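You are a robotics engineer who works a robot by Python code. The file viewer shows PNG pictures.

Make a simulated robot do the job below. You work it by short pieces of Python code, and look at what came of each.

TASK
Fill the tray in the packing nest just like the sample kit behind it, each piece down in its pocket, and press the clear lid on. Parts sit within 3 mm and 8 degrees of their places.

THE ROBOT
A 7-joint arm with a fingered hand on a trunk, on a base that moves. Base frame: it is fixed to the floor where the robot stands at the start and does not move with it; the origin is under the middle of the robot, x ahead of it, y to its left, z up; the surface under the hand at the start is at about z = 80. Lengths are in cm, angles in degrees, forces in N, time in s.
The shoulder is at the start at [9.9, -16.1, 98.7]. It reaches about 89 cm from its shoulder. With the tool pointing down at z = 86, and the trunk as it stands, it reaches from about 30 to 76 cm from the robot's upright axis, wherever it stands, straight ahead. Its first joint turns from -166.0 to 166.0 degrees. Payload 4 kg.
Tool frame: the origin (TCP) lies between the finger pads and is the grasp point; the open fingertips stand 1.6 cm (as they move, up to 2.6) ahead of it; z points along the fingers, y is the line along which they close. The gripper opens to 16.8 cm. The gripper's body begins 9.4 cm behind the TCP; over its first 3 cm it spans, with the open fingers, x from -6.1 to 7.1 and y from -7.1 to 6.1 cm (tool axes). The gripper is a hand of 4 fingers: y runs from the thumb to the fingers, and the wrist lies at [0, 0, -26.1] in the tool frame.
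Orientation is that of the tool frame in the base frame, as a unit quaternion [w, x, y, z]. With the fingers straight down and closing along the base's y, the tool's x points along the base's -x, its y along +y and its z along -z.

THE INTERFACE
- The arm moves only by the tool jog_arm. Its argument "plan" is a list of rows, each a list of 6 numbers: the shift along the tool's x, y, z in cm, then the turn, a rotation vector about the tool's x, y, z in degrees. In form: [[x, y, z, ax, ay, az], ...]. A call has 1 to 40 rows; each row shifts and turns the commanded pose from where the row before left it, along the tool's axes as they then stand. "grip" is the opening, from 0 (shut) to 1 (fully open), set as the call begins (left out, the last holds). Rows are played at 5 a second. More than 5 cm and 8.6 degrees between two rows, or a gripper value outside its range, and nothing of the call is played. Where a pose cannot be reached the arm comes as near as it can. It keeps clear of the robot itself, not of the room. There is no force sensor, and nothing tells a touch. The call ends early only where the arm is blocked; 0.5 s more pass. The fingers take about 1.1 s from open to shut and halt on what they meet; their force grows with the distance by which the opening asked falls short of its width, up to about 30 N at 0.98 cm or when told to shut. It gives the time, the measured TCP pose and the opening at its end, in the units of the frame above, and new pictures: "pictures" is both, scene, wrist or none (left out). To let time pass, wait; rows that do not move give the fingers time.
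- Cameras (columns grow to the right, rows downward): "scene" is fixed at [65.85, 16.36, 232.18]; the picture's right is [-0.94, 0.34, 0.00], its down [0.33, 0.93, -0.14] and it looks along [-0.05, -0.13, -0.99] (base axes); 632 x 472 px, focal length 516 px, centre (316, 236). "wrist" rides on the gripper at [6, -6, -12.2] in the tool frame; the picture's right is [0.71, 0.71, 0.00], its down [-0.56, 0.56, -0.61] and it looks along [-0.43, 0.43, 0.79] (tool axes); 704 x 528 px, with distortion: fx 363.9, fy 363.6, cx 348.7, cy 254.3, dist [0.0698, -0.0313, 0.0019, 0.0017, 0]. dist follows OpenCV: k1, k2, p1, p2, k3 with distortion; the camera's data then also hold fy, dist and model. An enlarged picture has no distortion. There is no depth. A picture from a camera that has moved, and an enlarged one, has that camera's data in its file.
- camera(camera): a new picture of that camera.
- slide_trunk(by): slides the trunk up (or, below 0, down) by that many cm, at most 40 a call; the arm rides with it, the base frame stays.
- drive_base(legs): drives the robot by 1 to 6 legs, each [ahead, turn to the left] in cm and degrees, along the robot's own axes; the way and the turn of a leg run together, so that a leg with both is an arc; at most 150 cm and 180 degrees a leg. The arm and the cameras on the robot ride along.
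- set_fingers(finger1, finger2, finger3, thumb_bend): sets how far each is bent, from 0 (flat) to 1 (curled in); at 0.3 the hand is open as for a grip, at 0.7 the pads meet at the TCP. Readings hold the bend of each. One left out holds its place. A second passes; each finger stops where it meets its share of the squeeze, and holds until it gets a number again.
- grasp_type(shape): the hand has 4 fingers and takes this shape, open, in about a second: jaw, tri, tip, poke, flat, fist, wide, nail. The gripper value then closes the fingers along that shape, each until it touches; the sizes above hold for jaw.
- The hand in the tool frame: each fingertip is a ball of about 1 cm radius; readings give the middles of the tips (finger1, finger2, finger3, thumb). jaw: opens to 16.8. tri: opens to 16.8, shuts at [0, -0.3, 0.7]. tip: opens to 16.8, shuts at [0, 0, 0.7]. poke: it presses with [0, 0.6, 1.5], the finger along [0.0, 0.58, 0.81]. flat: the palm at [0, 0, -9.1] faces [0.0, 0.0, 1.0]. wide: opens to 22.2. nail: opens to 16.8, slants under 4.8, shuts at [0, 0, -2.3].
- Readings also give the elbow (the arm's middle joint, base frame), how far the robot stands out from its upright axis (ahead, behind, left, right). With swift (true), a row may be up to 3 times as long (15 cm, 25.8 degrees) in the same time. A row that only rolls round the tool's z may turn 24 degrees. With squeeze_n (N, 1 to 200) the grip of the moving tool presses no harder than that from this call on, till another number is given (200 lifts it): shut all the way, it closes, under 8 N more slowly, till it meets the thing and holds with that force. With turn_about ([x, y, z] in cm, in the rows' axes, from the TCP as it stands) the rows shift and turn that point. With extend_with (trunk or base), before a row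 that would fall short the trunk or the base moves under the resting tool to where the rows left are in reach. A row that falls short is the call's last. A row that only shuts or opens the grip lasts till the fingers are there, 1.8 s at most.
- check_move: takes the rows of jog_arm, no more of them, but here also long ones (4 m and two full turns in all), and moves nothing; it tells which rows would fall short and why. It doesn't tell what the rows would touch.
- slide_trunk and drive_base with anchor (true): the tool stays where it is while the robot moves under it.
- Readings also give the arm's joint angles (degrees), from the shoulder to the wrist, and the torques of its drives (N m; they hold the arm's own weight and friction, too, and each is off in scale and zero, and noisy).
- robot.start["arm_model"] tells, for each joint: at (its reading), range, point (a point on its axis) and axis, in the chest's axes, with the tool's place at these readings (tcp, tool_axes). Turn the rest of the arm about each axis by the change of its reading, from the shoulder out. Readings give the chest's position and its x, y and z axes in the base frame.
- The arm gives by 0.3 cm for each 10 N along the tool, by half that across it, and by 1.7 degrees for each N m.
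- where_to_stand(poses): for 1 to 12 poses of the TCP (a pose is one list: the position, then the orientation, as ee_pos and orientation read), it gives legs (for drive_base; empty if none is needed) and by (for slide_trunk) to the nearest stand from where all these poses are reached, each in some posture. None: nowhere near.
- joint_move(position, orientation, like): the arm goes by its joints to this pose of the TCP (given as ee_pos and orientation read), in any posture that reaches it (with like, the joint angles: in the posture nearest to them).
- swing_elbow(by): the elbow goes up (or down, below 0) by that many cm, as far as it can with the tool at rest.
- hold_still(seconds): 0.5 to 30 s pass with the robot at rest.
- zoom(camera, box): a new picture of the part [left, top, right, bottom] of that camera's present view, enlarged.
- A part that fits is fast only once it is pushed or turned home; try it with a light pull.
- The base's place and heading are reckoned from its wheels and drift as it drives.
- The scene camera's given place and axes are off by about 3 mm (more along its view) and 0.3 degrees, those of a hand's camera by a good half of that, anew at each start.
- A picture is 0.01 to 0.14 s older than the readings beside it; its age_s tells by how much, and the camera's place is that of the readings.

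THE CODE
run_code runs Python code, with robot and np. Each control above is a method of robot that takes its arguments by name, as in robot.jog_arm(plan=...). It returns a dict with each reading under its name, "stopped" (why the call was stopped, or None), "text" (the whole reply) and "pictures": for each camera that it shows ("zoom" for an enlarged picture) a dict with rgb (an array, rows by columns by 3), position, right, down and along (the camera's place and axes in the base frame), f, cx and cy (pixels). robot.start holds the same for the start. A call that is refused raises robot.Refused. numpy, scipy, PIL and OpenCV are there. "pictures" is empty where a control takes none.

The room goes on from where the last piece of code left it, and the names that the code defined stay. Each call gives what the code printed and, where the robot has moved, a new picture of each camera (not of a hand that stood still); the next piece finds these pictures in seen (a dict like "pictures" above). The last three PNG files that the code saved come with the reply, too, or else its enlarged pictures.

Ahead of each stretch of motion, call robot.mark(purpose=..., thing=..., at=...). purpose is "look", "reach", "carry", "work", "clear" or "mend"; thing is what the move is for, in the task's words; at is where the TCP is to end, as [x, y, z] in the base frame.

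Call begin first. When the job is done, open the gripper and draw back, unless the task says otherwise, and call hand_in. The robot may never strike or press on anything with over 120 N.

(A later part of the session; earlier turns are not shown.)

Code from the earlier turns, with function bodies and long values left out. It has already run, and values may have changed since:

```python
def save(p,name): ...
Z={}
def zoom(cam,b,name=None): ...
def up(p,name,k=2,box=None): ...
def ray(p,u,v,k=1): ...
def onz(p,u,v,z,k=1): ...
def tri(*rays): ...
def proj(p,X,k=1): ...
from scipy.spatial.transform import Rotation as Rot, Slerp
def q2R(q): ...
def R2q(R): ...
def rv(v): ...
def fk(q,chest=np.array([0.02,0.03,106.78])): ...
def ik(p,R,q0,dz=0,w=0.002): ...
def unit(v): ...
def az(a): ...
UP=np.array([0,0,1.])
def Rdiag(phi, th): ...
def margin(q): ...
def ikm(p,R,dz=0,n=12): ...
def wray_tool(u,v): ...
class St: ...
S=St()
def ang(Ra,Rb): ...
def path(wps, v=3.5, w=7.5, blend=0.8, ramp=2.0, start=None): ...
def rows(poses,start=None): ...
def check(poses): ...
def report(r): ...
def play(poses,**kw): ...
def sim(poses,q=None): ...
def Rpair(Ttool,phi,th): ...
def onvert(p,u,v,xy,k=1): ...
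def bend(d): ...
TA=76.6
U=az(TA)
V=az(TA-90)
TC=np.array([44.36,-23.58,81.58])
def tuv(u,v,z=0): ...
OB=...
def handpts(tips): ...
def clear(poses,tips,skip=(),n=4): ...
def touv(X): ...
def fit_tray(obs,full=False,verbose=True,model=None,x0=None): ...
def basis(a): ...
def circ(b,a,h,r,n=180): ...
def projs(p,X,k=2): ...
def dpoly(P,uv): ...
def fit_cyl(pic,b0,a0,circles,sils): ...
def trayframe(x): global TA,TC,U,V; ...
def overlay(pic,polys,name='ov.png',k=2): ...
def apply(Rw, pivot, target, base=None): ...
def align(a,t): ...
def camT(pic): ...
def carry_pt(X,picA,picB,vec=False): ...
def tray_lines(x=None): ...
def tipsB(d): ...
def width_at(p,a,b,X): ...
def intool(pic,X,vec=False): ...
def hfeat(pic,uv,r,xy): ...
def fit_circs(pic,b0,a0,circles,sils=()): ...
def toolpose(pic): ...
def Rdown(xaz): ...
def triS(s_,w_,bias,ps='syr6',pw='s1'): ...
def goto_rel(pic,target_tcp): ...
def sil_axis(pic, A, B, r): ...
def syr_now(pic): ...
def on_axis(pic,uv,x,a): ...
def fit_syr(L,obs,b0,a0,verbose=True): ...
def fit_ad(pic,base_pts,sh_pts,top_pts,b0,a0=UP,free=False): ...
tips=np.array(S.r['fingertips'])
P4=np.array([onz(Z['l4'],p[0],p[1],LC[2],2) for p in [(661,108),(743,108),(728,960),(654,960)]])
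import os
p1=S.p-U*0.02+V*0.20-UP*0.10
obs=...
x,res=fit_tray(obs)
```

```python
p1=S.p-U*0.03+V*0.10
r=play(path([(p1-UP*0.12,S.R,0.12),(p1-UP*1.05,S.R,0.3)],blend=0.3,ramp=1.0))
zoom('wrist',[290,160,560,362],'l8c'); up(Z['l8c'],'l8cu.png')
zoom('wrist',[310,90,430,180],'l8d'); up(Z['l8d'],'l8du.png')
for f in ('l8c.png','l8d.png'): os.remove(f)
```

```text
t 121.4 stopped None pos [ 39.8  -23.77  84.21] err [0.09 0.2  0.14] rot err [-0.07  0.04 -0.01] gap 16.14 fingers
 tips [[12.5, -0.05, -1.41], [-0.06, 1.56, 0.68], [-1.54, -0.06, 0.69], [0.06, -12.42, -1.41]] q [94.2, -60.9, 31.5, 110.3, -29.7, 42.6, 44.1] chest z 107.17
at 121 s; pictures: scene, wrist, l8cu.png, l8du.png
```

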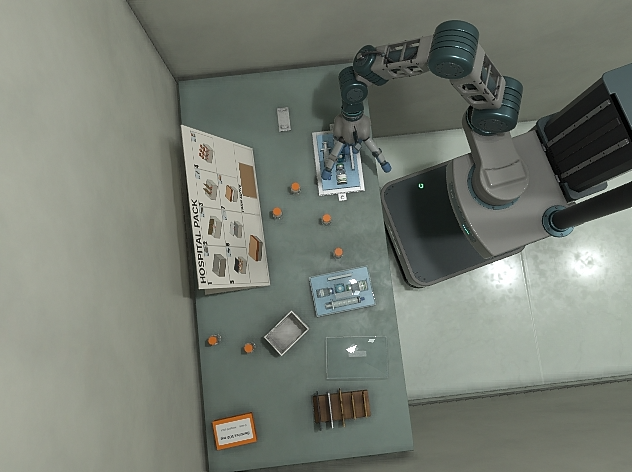

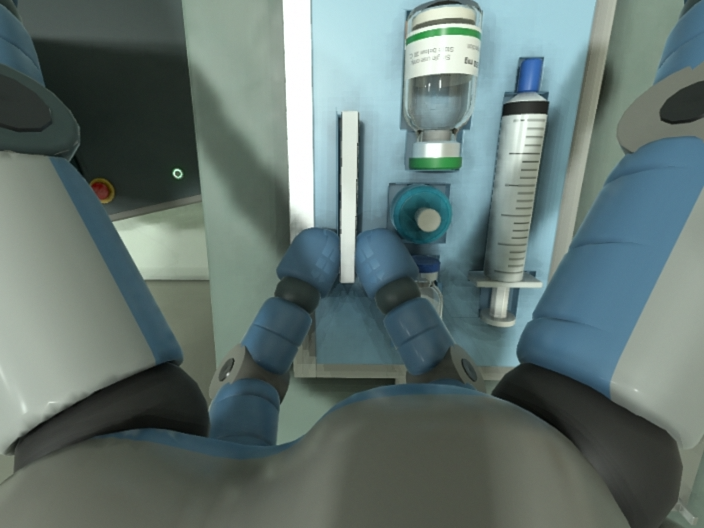

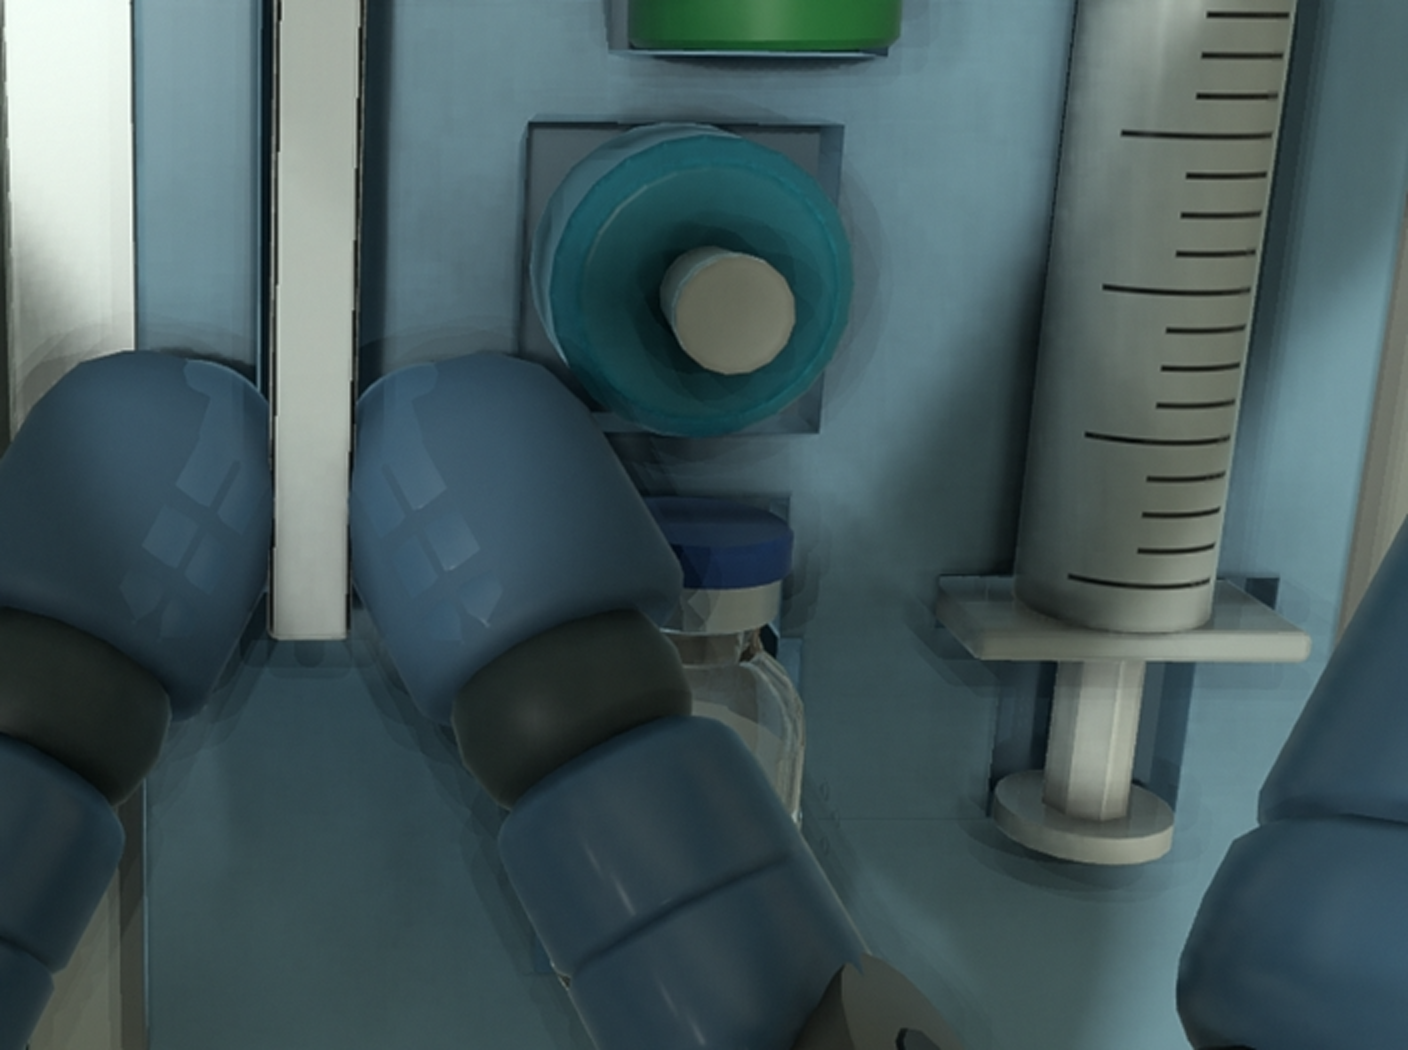

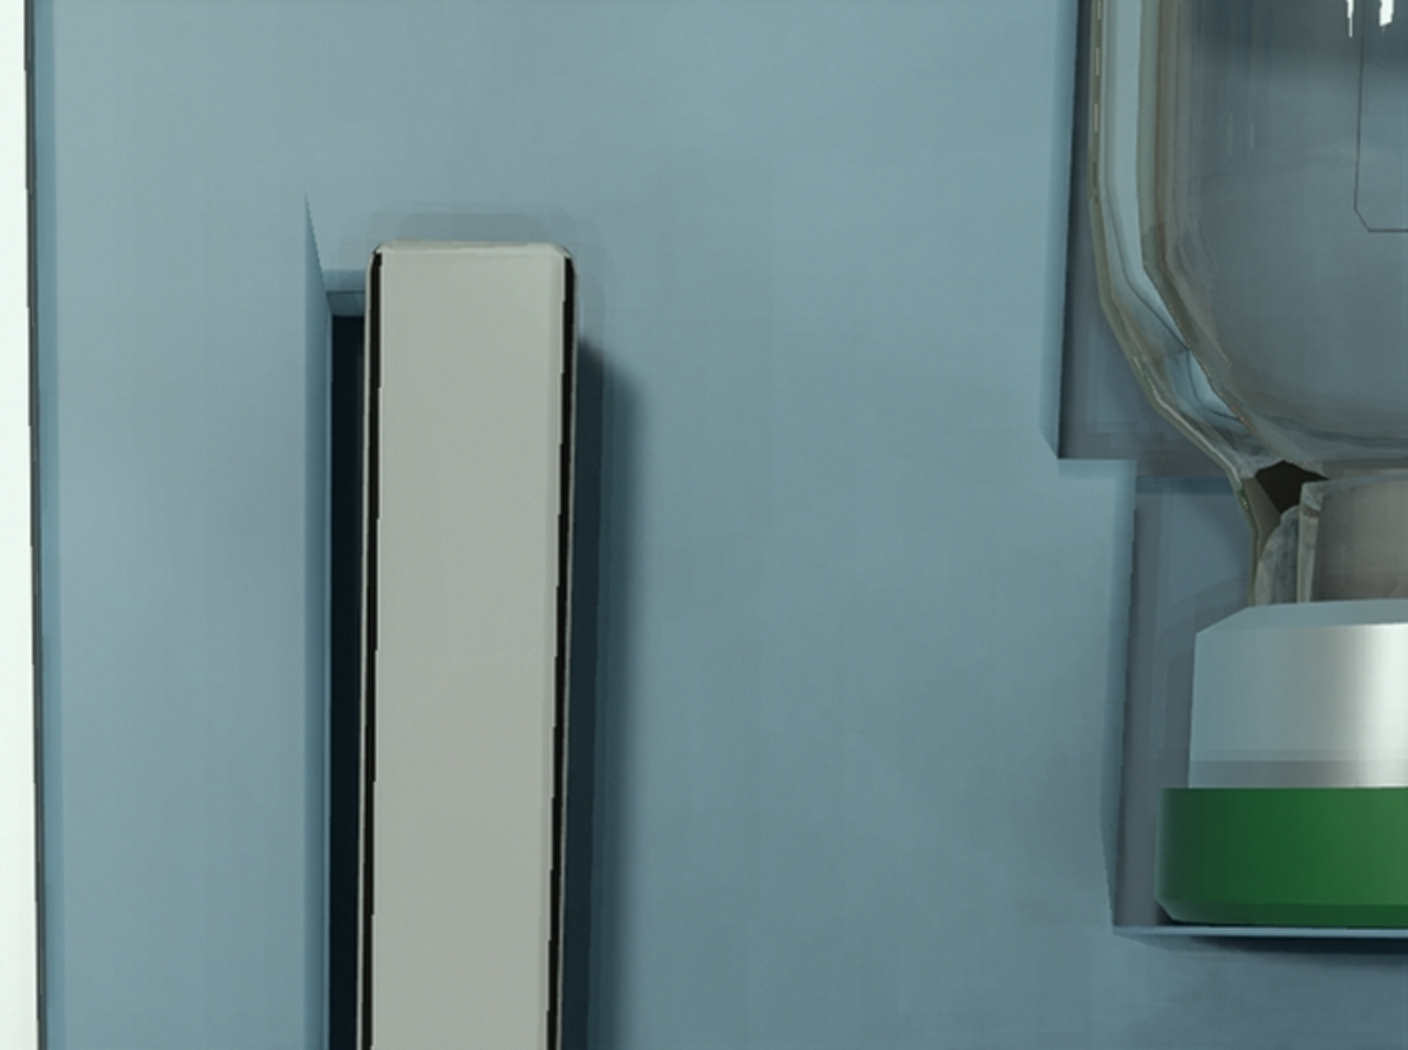

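```python
obs=[('l8c',{'a3':(528,122),'a4':(844,126),'a1':(819,433),'fl4':(940,575),'fl2':(1280,578)}),
     ('l8d',{'l3':(327,292),'g_sr':(1058,458),'g_nr':(1114,926)})]
x,res=fit_tray(obs); print(res.round(1))
trayframe(x)
print(np.array([touv(carry_pt(p,'l4','l8c')) for p in P4]).round(2))
for z in (1.7,1.8,1.9,2.0,2.1):
    P=np.array([touv(onz(Z['l8d'],*p,TC[2]+z,2)) for p in [(370,246),(574,248)]]+[touv(onz(Z['l8c'],*p,TC[2]+z,2)) for p in [(347,640),(272,640)]])
    print(z,P.round(2).tolist(),(P[0,0]+P[1,0]-P[2,0]-P[3,0])/2)
print('tips',[touv(np.array(S.r['ee_pos'])+q2R(S.r['orientation'])@t).round(2) for t in tips[1:3]], S.r['joint torques'])
```

```text
fit [ 44.02 -23.47  81.7   76.43] rms 3.7 max 8.6
[ 1.1  1.2  1.2  0.9  0.9  0.7 -1.  -3.4 -1.4 -2.6  1.8 -4.5 -7.6 -2.6  5.5  8.6]
[[ 3.52 -4.39  1.9 ]
 [ 3.53 -3.76  1.9 ]
 [-3.42 -3.76  1.89]
 [-3.43 -4.41  1.9 ]]
1.7 [[3.57, -4.39, 1.7], [3.57, -3.71, 1.7], [-3.52, -3.77, 1.7], [-3.53, -4.41, 1.7]] 7.092680582688612
1.8 [[3.56, -4.39, 1.8], [3.56, -3.72, 1.8], [-3.48, -3.77, 1.8], [-3.49, -4.4, 1.8]] 7.04624463156663
1.9 [[3.55, -4.39, 1.9], [3.55, -3.72, 1.9], [-3.45, -3.77, 1.9], [-3.46, -4.4, 1.9]] 6.999808680444641
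2.0 [[3.54, -4.39, 2.0], [3.54, -3.72, 2.0], [-3.41, -3.77, 2.0], [-3.42, -4.4, 2.0]] 6.953372729322659
2.1 [[3.53, -4.39, 2.1], [3.53, -3.72, 2.1], [-3.38, -3.78, 2.1], [-3.38, -4.4, 2.1]] 6.906936778200678
tips [array([-2.  , -2.87,  1.31]), array([-2.06, -5.14,  1.45])] [0.21, -0.55, -11.92, -4.34, -0.63, -0.16, -0.05]
at 121 s; pictures: none, as the robot has not moved
```

```python
robot.mark(purpose='clear',thing='leaflet',at=[float(x) for x in S.p+UP*4])
r=robot.set_fingers(finger2=0.645,finger3=0.645); S.r=r; report(r); print(r['bend'])
zoom('wrist',[290,160,560,362],'l9c'); up(Z['l9c'],'l9cu.png')
zoom('wrist',[310,90,430,180],'l9d'); up(Z['l9d'],'l9du.png')
for f in ('l9c.png','l9d.png'): os.remove(f)
```

```text
t 122.7 stopped None pos [ 39.81 -23.76  84.18] err [0.1  0.21 0.11] rot err [-0.07  0.04 -0.01] gap 16.14 fingers
 tips [[12.5, -0.05, -1.41], [-0.03, 2.14, 0.55], [-2.23, 0.07, 0.61], [0.06, -12.42, -1.41]] q [94.2, -60.9, 31.5, 110.3, -29.7, 42.5, 44.1] chest z 107.17
[0.04, 0.64, 0.64, 0.05]
at 123 s; pictures: scene, wrist, l9cu.png, l9du.png
```

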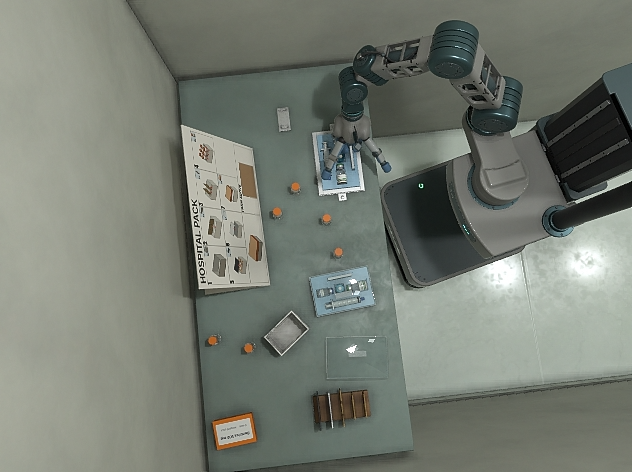

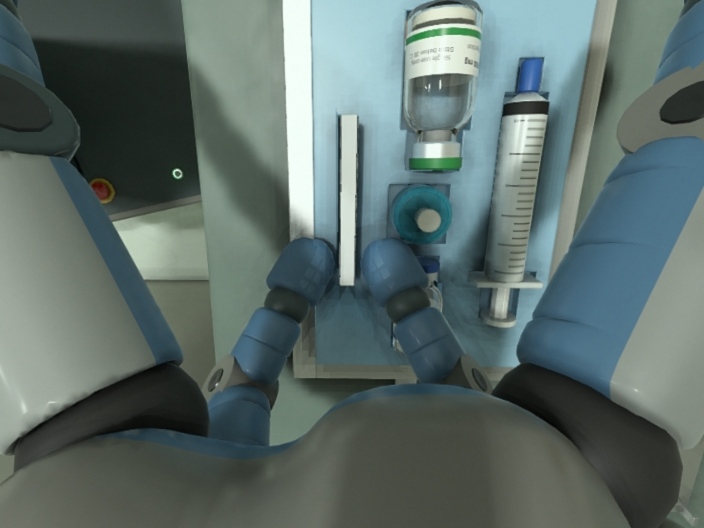

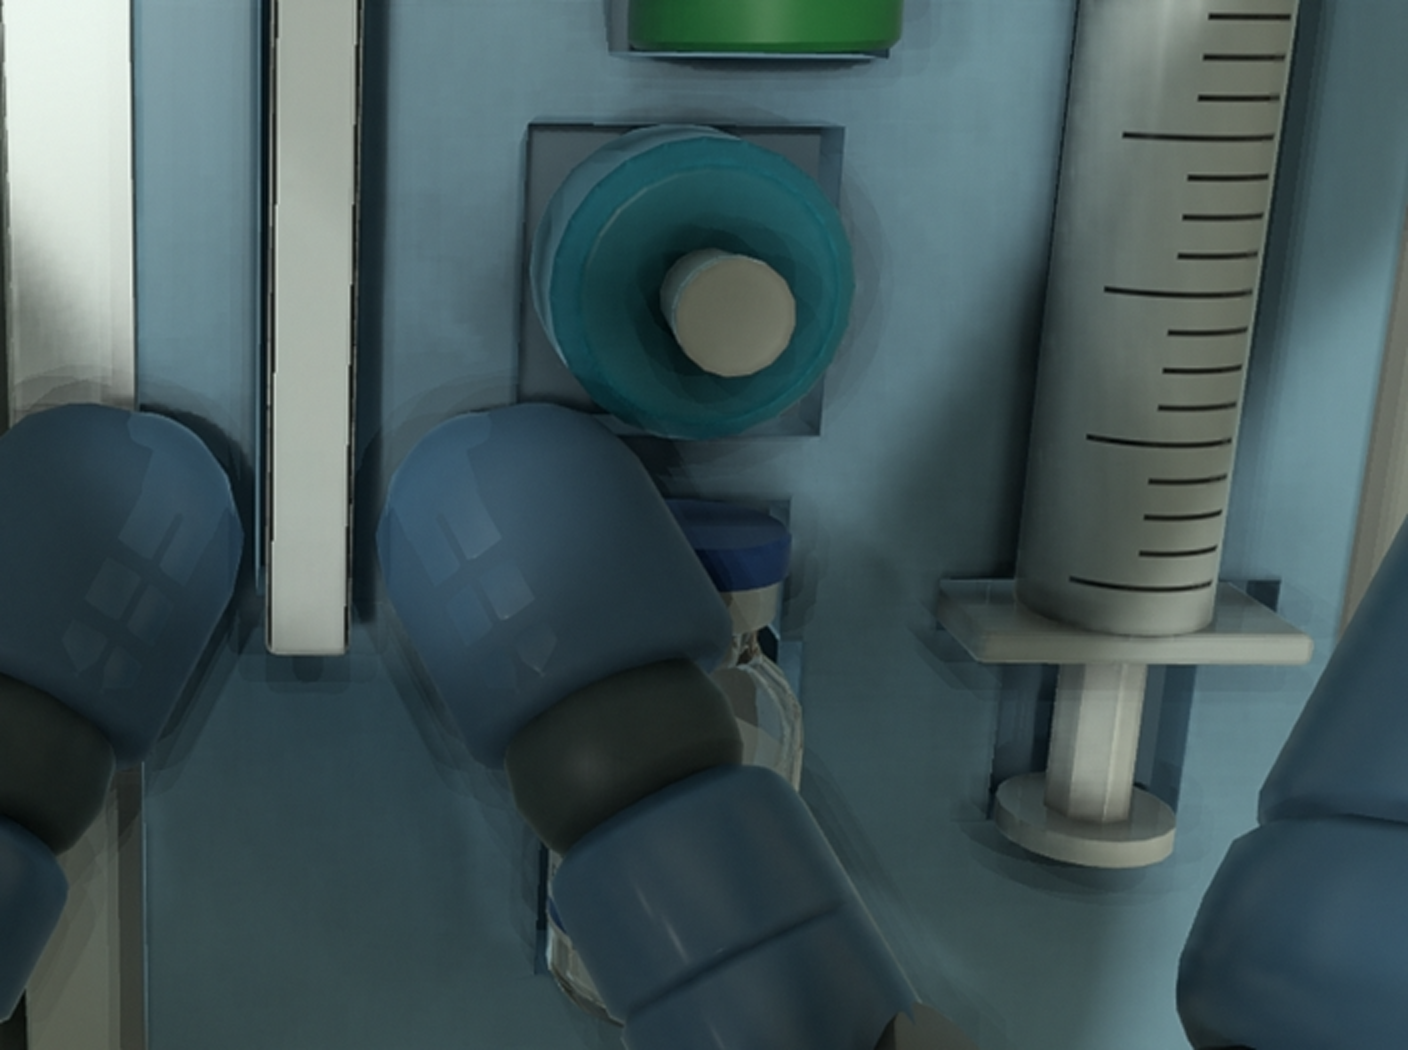

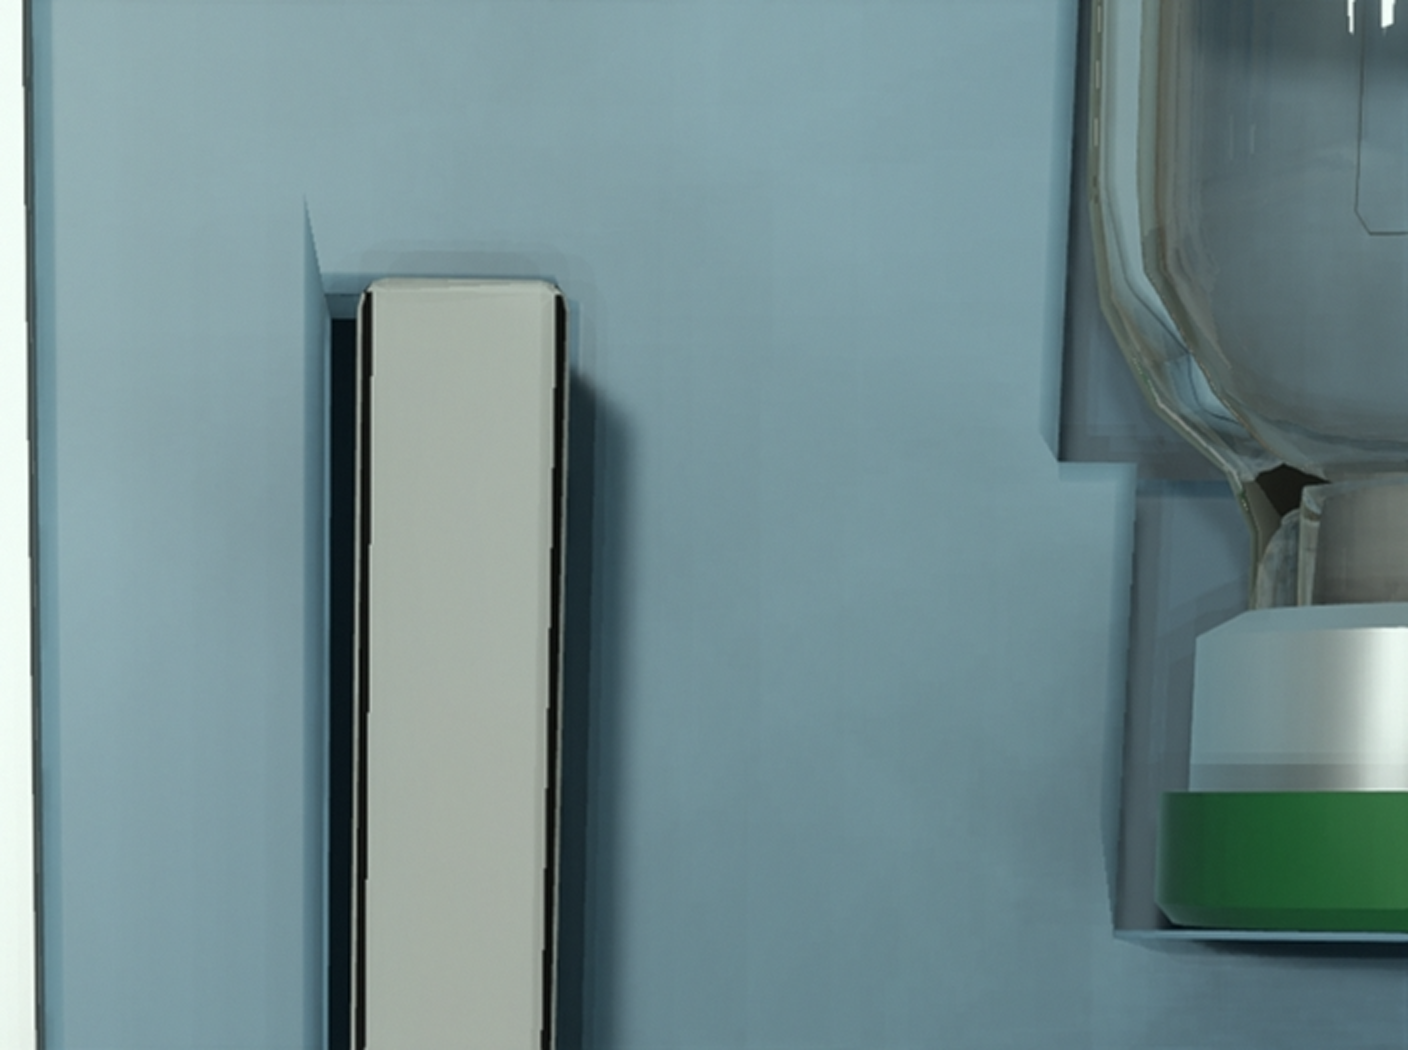

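```python
for z in (1.8,1.9,2.0,2.1):
    P=np.array([touv(onz(Z['l9d'],*p,TC[2]+z,2)) for p in [(360,284),(564,286)]]+[touv(onz(Z['l9c'],*p,TC[2]+z,2)) for p in [(347,655),(269,655)]])
    print(z,P.round(2).tolist(),(P[0,0]+P[1,0]-P[2,0]-P[3,0])/2)
trayframe(np.r_[43.94,-23.47,81.75,76.4])
am=robot.start['arm_model']; print(am)
print(robot.start['chest position'])
for xa in (161.5,71.5,-18.5,-108.5):
    R=Rdown(xa)
    ps=path([(S.p+UP*6,S.R),(np.array([59.05,32.7,92]),R),(np.array([59.05,32.7,85]),R)])
    print(xa,len(ps),sim(ps)); print(check(ps))
zoom('scene',[318,326,398,390],'lid7'); up(Z['lid7'],'lid7u.png')
zoom('scene',[302,262,382,322],'kit7'); up(Z['kit7'],'kit7u.png')
for f in ('lid7.png','kit7.png'): os.remove(f)
```

```text
1.8 [[3.45, -4.4, 1.8], [3.46, -3.73, 1.8], [-3.59, -3.75, 1.8], [-3.6, -4.41, 1.8]] 7.047803861936456
1.9 [[3.44, -4.4, 1.9], [3.44, -3.73, 1.9], [-3.55, -3.75, 1.9], [-3.56, -4.41, 1.9]] 7.00126562675435
2.0 [[3.43, -4.4, 2.0], [3.43, -3.73, 2.0], [-3.52, -3.76, 2.0], [-3.52, -4.4, 2.0]] 6.954727391572253
2.1 [[3.42, -4.4, 2.1], [3.42, -3.74, 2.1], [-3.48, -3.76, 2.1], [-3.49, -4.4, 2.1]] 6.908189156390152
{'at': [76.31, -57.42, -17.32, 107.3, -42.75, 90.02, -66.13], 'range': [[-164.0, 164.0], [-135.0, 135.0], [-84.0, 118.0], [2.0, 147.0], [-84.0, 84.0], [-115.0, 115.0], [-172.0, 172.0]], 'point': [[6.0, 0.0, -15.97], [9.93, -16.12, -7.97], [9.93, -16.12, 0.01], [5.79, -14.71, 26.11], [25.8, -21.55, 29.72], [32.65, -18.52, 29.72], [32.65, -18.53, 22.72]], 'axis': [[0.0, 0.0, -1.0], [0.0, 0.0, -1.0], [0.3238, 0.9461, 0.0], [0.3238, 0.9461, 0.0], [0.0003, -0.0002, -1.0], [-0.4045, 0.9145, -0.0003], [0.0, -0.0003, -1.0]], 'slides': [False, False, False, False, False, False, False], 'tcp': [32.65, -18.53, 3.64], 'tool_axes': [[-1.0, 0.0001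, 0.0], [0.0001, 1.0, -0.0003], [0.0, -0.0003, -1.0]]}
[0.02, 0.04, 106.78]
161.5 24 (array([ 17., -62.,  60.,  49.,  -0.,  71., -26.]), np.float64(0.0))
every row is in reach
fingertips at the last pose, as now bent (base frame): [[47.3, 36.8, 86.4], [59.8, 35.0, 84.5], [61.2, 32.2, 84.5], [55.2, 21.1, 86.5]]
71.5 23 (array([ 12., -56.,  56.,  57.,  -0.,  68.,  63.]), np.float64(0.0))
every row is in reach
fingertips at the last pose, as now bent (base frame): [[63.1, 44.7, 86.5], [61.2, 32.2, 84.5], [58.4, 30.8, 84.5], [47.3, 36.8, 86.5]]
-18.5 23 (array([  9., -53.,  54.,  60.,  -0.,  66., 152.]), np.float64(0.0))
every row is in reach
fingertips at the last pose, as now bent (base frame): [[71.0, 28.9, 86.6], [58.4, 30.8, 84.5], [57.0, 33.6, 84.5], [63.1, 44.6, 86.5]]
-108.5 25 (array([-80.,  55.,  81.,   9.,  51.,  90., 172.]), np.float64(0.01))
would fall short: row 18, 19, 20, 21, 22, 23 (row 18: joint 7 at its end (1 is at the shoulder); short by 1.6 cm and 4.0 degrees; another posture of the arm reaches the last pose; with extend_with the robot looks for a place from which the rows are in reach)
fingertips at the last pose, as now bent (base frame): [[55.1, 21.0, 86.5], [57.0, 33.6, 84.5], [59.8, 35.0, 84.5], [70.9, 29.0, 86.5]]
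at 123 s; pictures: scene, wrist, lid7u.png, kit7u.png
```

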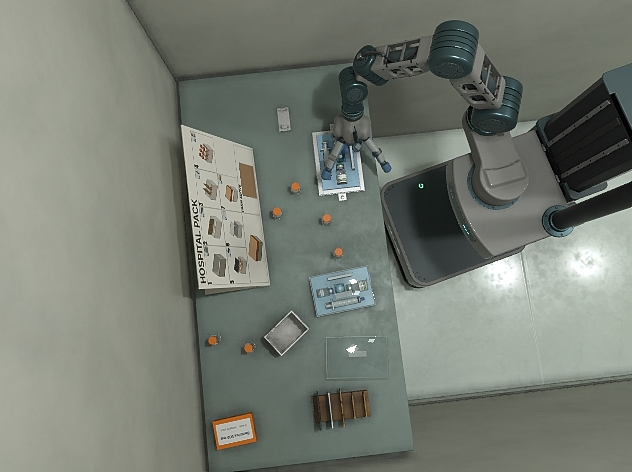

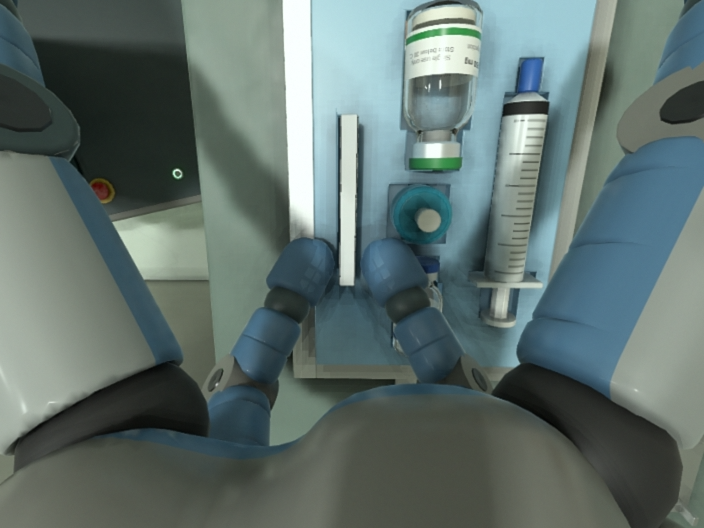

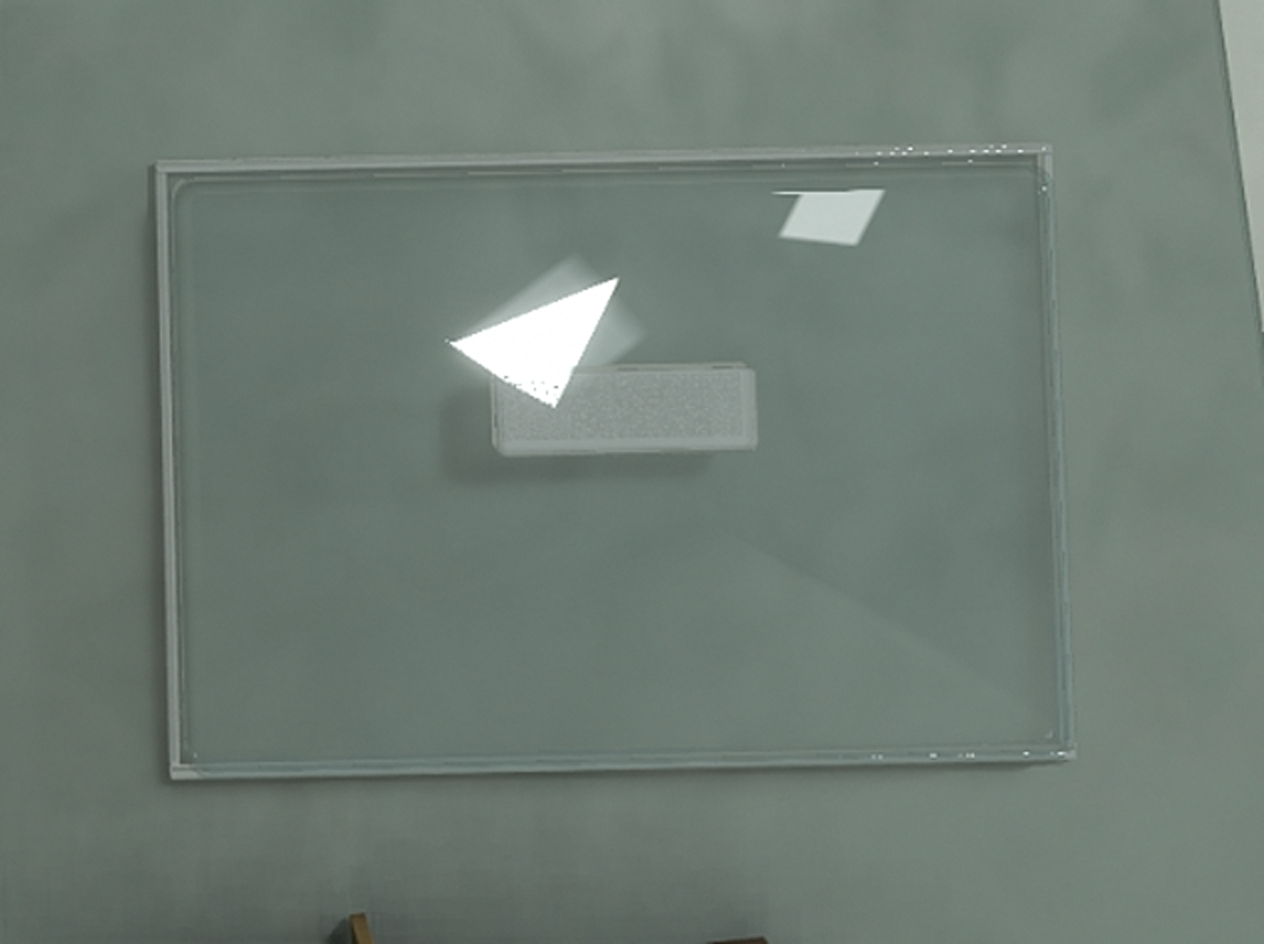

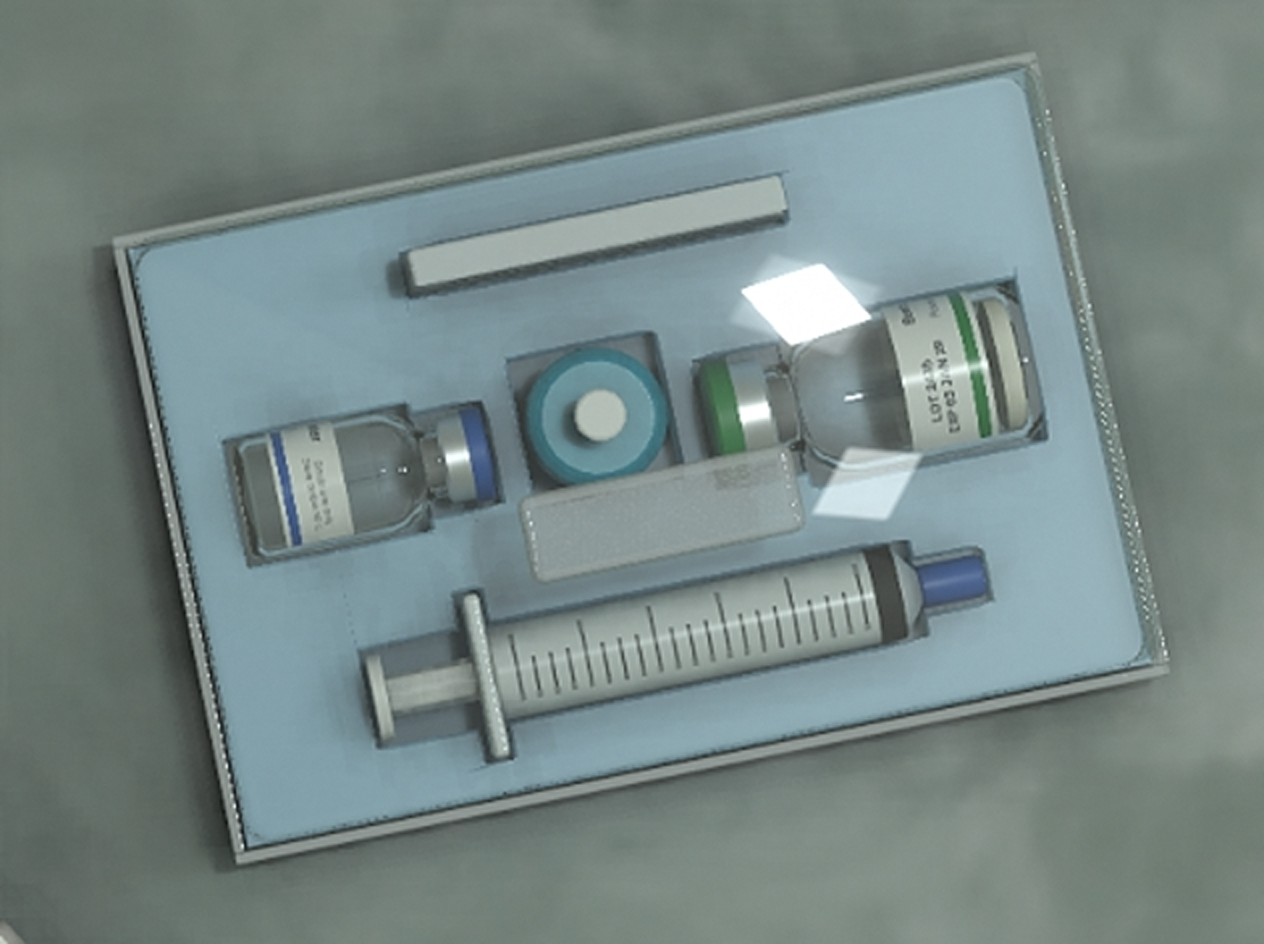

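```python
BI=np.array([-0.35,-0.13,0])
lc=np.array([onz(Z['lid7'],*p,80.8,2)+BI for p in [(155,161),(1052,146),(1076,758),(171,780)]])
rc=np.array([onz(Z['lid7'],*p,84.5,2)+BI for p in [(497,372),(756,367),(758,449),(500,456)]])
LIDC=lc.mean(0); d=(lc[1]-lc[0])+(lc[2]-lc[3]); LIDA=np.degrees(np.arctan2(d[1],d[0])); RIB=rc.mean(0)
print(lc.round(2),LIDC,LIDA,np.linalg.norm(d)/2,np.linalg.norm(lc[2]-lc[1]))
print(rc.round(2),RIB,'offset along',(RIB-LIDC)@az(LIDA),'across',(RIB-LIDC)@az(LIDA+90))
kc=np.array([onz(Z['kit7'],*p,81.9,2)+BI for p in [(114,238),(1035,53),(1169,672),(237,864)]])
kr=np.array([onz(Z['kit7'],*p,85.6,2)+BI for p in [(520,497),(792,446),(805,528),(535,584)]])
d=(kc[1]-kc[0])+(kc[2]-kc[3]); KA=np.degrees(np.arctan2(d[1],d[0]))
print('kit',kc.mean(0),KA,np.linalg.norm(d)/2,np.linalg.norm(kc[2]-kc[1]),'rib off u',(kr.mean(0)-kc.mean(0))@az(KA),'v',(kr.mean(0)-kc.mean(0))@az(KA-90))
Rg=Rdown(LIDA); Rt=Rdown(TA+180)
ph=np.r_[RIB[:2],90.0]
OB['leaf']=((tuv(0,-4.1)[0],tuv(0,-4.1)[1]),3.5,0.35,TA,83.75); OB['adapter']=(tuple(tuv(-0.69,-0.82)[:2]),1.3,1.3,TA,84); OB.pop('syr',None)
ps=path([(S.p+UP*3.5,S.R,1.3),(np.array([42,-14,92.5]),Slerp([0,1],Rot.from_matrix([S.R,Rg]))(0.25).as_matrix(),3.5),(np.array([56,24,93.]),Rg,4.2),(ph,Rg,3.0)],blend=1.0,ramp=2.0)
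tips=np.array(S.r['fingertips'])
print(len(ps),clear(ps[3:],tips,n=6),sim(ps)); print(check(ps))
print([np.round(p,1).tolist() for p,_ in ps[:8]])
ps2=path([(ph+UP*2,Rg),(tuv(0,1.25,9),Rt),(tuv(0,1.25,4),Rt)],start=(ph,Rg))
print(sim(ps+ps2)); print(check(ps+ps2))
```

```text
[[65.46 24.34 80.8 ]
 [48.86 30.   80.8 ]
 [52.57 41.02 80.8 ]
 [69.17 35.49 80.8 ]] [59.01 32.71 80.8 ] 161.38015445134212 17.512088841309936 11.625920127912766
[[60.69 30.04 84.5 ]
 [56.03 31.61 84.5 ]
 [56.53 33.05 84.5 ]
 [61.17 31.52 84.5 ]] [58.6  31.56 84.5 ] offset along 0.0192413460965208 across 1.2254260732771405
kit [56.42 13.61 81.9 ] 171.65970751870506 17.42730280169946 11.605859685824138 rib off u -0.0070592633512669535 v 1.208359394480197
25 [('adapter', (1.8, 0, 7)), ('leaf', (2.05, 0, 14)), ('bv', (2.98, 0, 7)), ('gv', (3.18, 0, 7)), ('tray', (3.87, 0, 14)), ('lrib', (3.92, 21, 14))] (array([ 17., -62.,  53.,  51.,  -0.,  76., -27.]), np.float64(0.0))
every row is in reach
fingertips at the last pose, as now bent (base frame): [[46.8, 35.7, 91.4], [59.4, 33.8, 89.5], [60.8, 31.0, 89.5], [54.7, 20.0, 91.5]]
[[39.7, -24.0, 84.4], [39.7, -23.9, 85.4], [39.8, -23.6, 86.6], [40.0, -22.7, 87.9], [40.4, -20.9, 89.0], [40.9, -18.7, 90.2], [41.5, -16.4, 91.2], [42.2, -13.9, 92.0]]
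(array([ 104.,  -94.,   37.,   89.,   -2.,   55., -172.]), np.float64(1.79))
every row is in reach
fingertips at the last pose, as now bent (base frame): [[42.3, -35.7, 87.3], [43.1, -23.1, 85.3], [45.7, -21.4, 85.3], [57.3, -26.5, 87.3]]
at 123 s; pictures: scene, wrist
```

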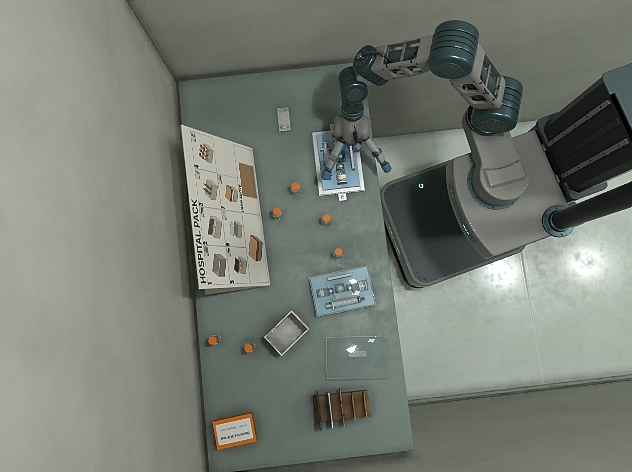

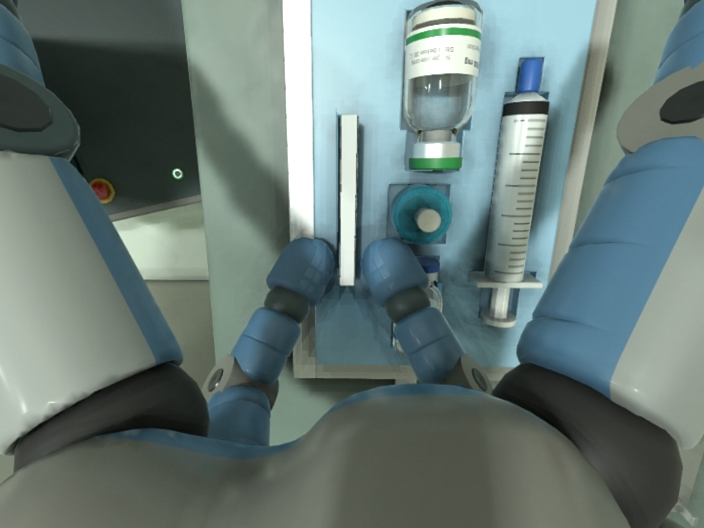

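```python
Rg=Rdown(LIDA-90); Rt=Rdown(TA+90)
sl=Slerp([0,1],Rot.from_matrix([S.R,Rg]))
ps=path([(S.p+UP*3.8,S.R,1.3),(np.array([42.5,-13,92.]),sl(0.27).as_matrix(),3.6),(np.array([56,23,92.5]),sl(0.95).as_matrix(),4.3),(ph,Rg,3.0)],blend=0.9,ramp=2.0)
print(len(ps),clear(ps[3:],tips,n=6),sim(ps)); t=check(ps); print(t)
ps2=path([(ph+UP*2,Rg),(tuv(0,1.25,9),Rt),(tuv(0,1.25,4),Rt)],start=(ph,Rg)); print(sim(ps+ps2)); print(check(ps+ps2))
print([np.round(p,2).tolist() for p,_ in ps[:5]])
assert 'every row' in t
robot.mark(purpose='clear',thing='leaflet',at=[float(x) for x in ps[3][0]])
robot.mark(purpose='reach',thing='clear lid',at=[float(RIB[0]),float(RIB[1]),85.0])
r=play(ps,squeeze_n=20)
zoom('wrist',[130,40,570,370],'d1'); up(Z['d1'],'d1u.png'); os.remove('d1.png')
zoom('scene',[290,122,396,202],'tray8'); up(Z['tray8'],'tray8u.png'); os.remove('tray8.png')
```

```text
21 [('adapter', (1.73, 0, 7)), ('leaf', (2.04, 0, 14)), ('bv', (2.83, 0, 7)), ('gv', (3.3, 0, 7)), ('tray', (3.83, 0, 14)), ('lrib', (3.99, 17, 7))] (array([ 13., -58.,  50.,  57.,  -0.,  73.,  63.]), np.float64(0.0))
every row is in reach
fingertips at the last pose, as now bent (base frame): [[62.7, 43.6, 91.5], [60.8, 31.0, 89.5], [58.0, 29.7, 89.5], [46.9, 35.7, 91.5]]
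(array([ 84., -74.,  26., 107.,   0.,  47., -87.]), np.float64(0.0))
every row is in reach
fingertips at the last pose, as now bent (base frame): [[33.1, -20.6, 87.3], [45.7, -21.4, 85.3], [47.4, -24.1, 85.3], [42.3, -35.6, 87.3]]
[[39.71, -23.97, 84.38], [39.71, -23.95, 85.32], [39.76, -23.77, 86.57], [39.99, -22.84, 87.8], [40.54, -20.68, 89.01]]
t 127.3 stopped None pos [58.46 31.99 90.23] err [-0.14  0.43  0.23] rot err [-0.16  0.03 -0.02] gap 16.14 fingers
 tips [[12.5, -0.05, -1.41], [-0.03, 2.14, 0.55], [-2.08, -0.01, 0.67], [0.06, -12.42, -1.41]] q [13.1, -57.6, 50.7, 56.0, 0.2, 73.4, 63.1] chest z 107.44
at 127 s; pictures: scene, wrist, d1u.png, tray8u.png
```

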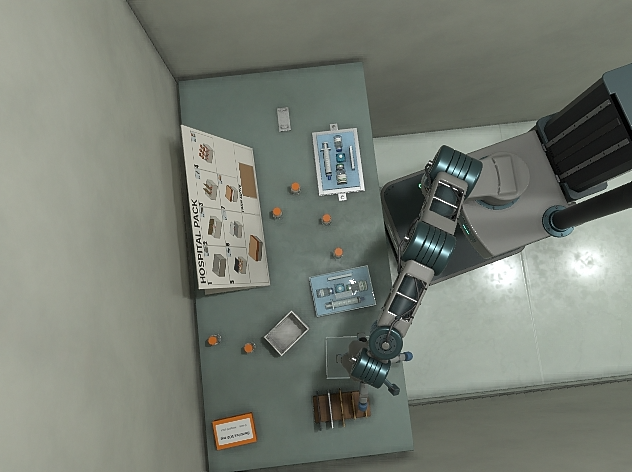

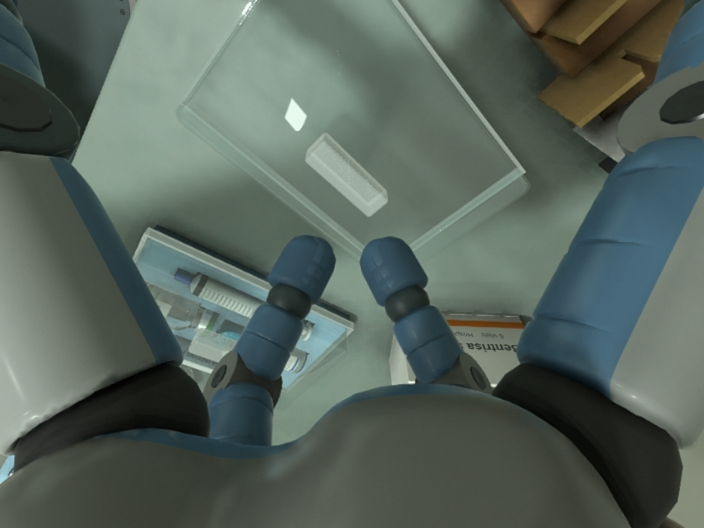

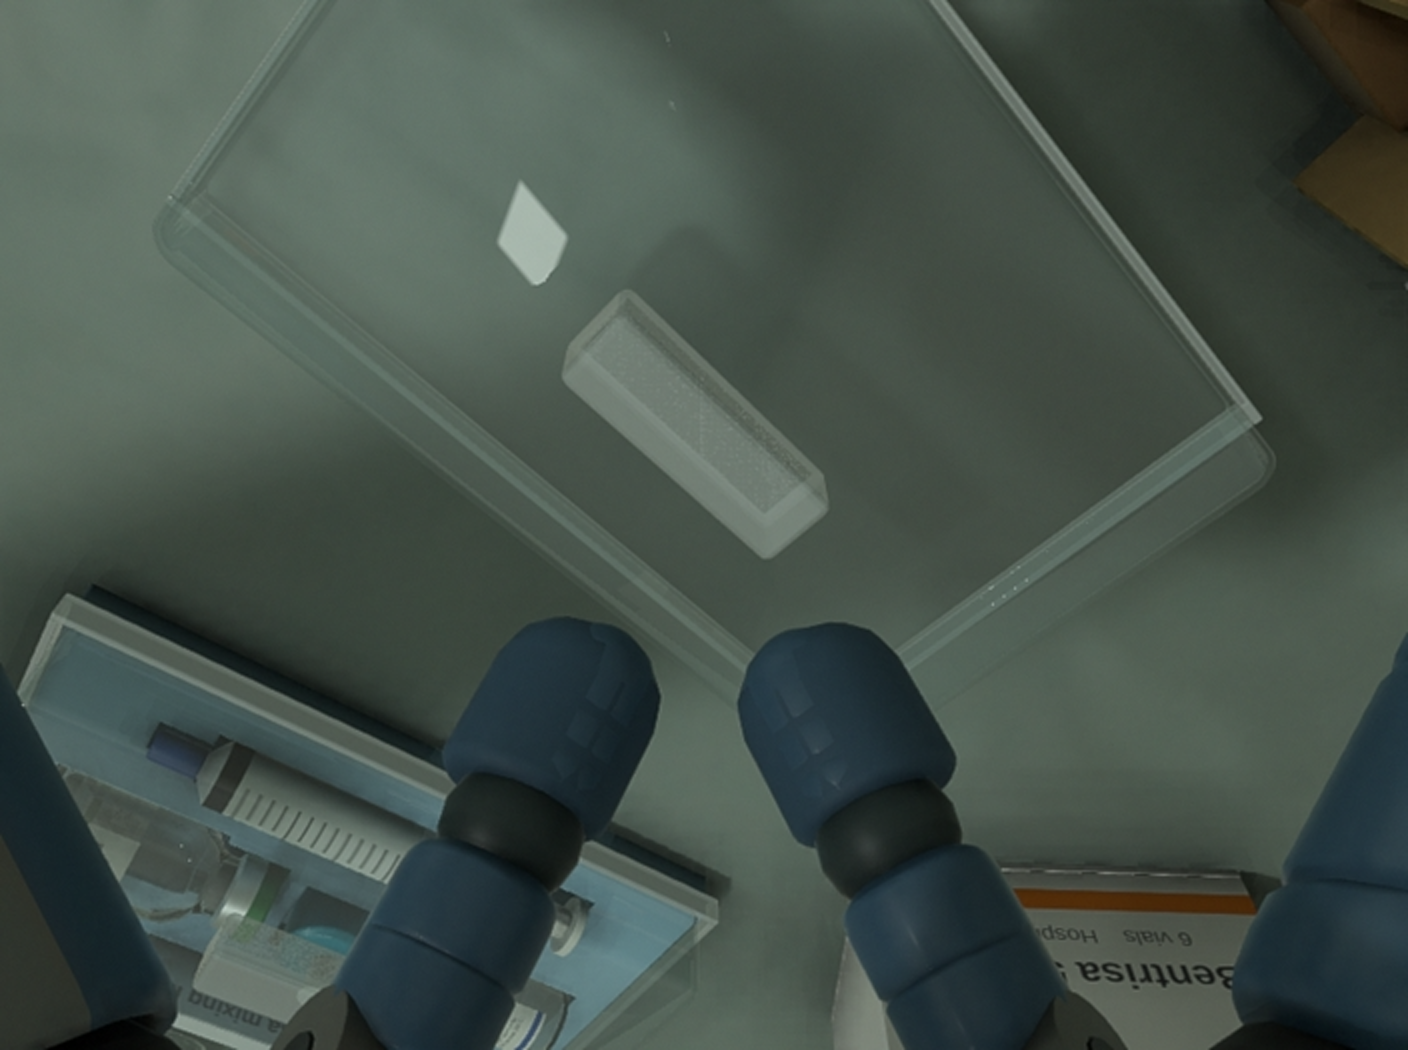

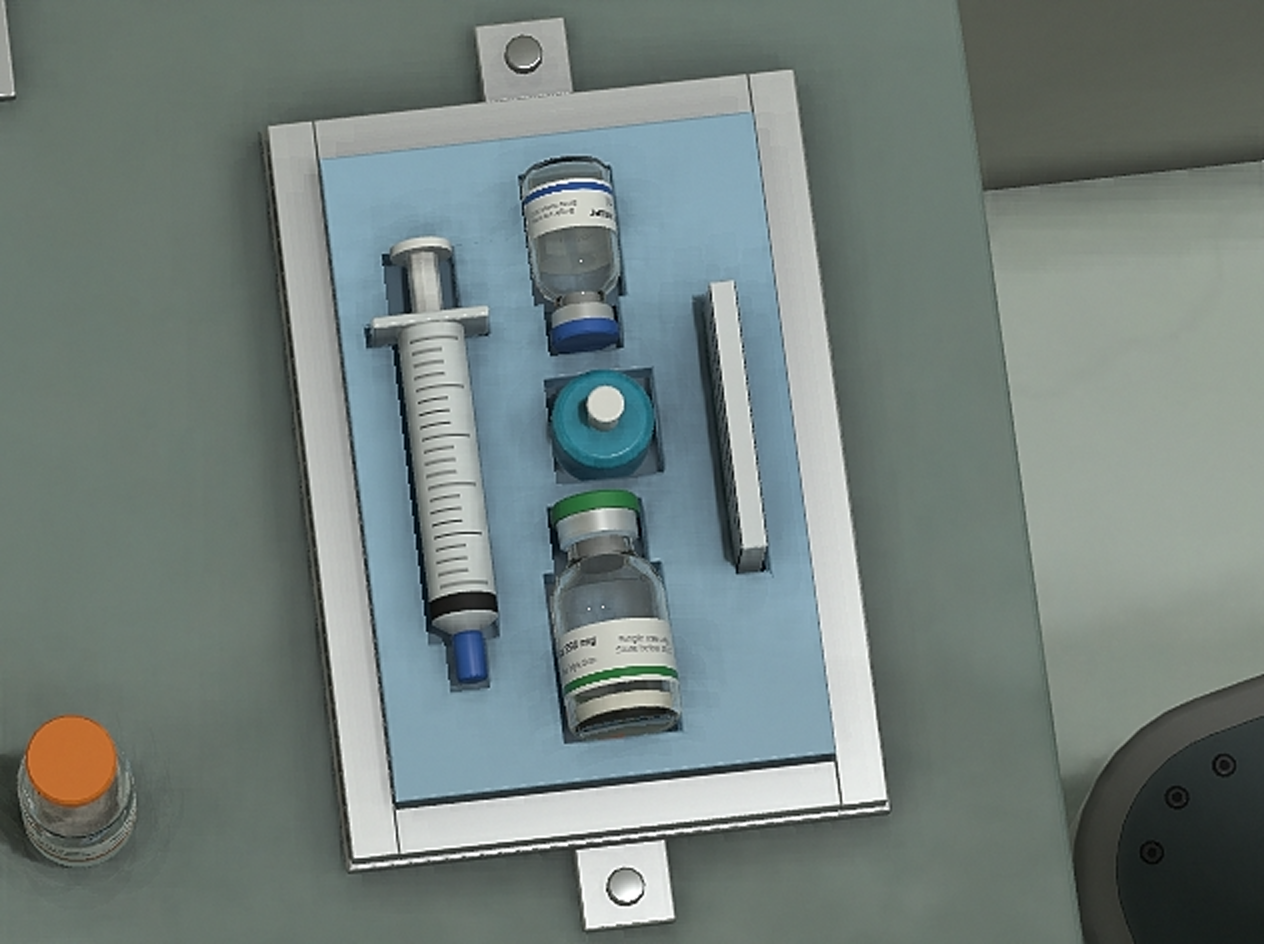

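```python
def zz(cam,b,n):
    zoom(cam,b,n); up(Z[n],n+'u.png'); os.remove(n+'.png')
zz('wrist',[280,120,412,219],'d1r')
zz('wrist',[160,60,280,150],'d1a')
zz('wrist',[440,130,560,220],'d1b')
```

```text
at 127 s; pictures: d1ru.png, d1au.png, d1bu.png
```

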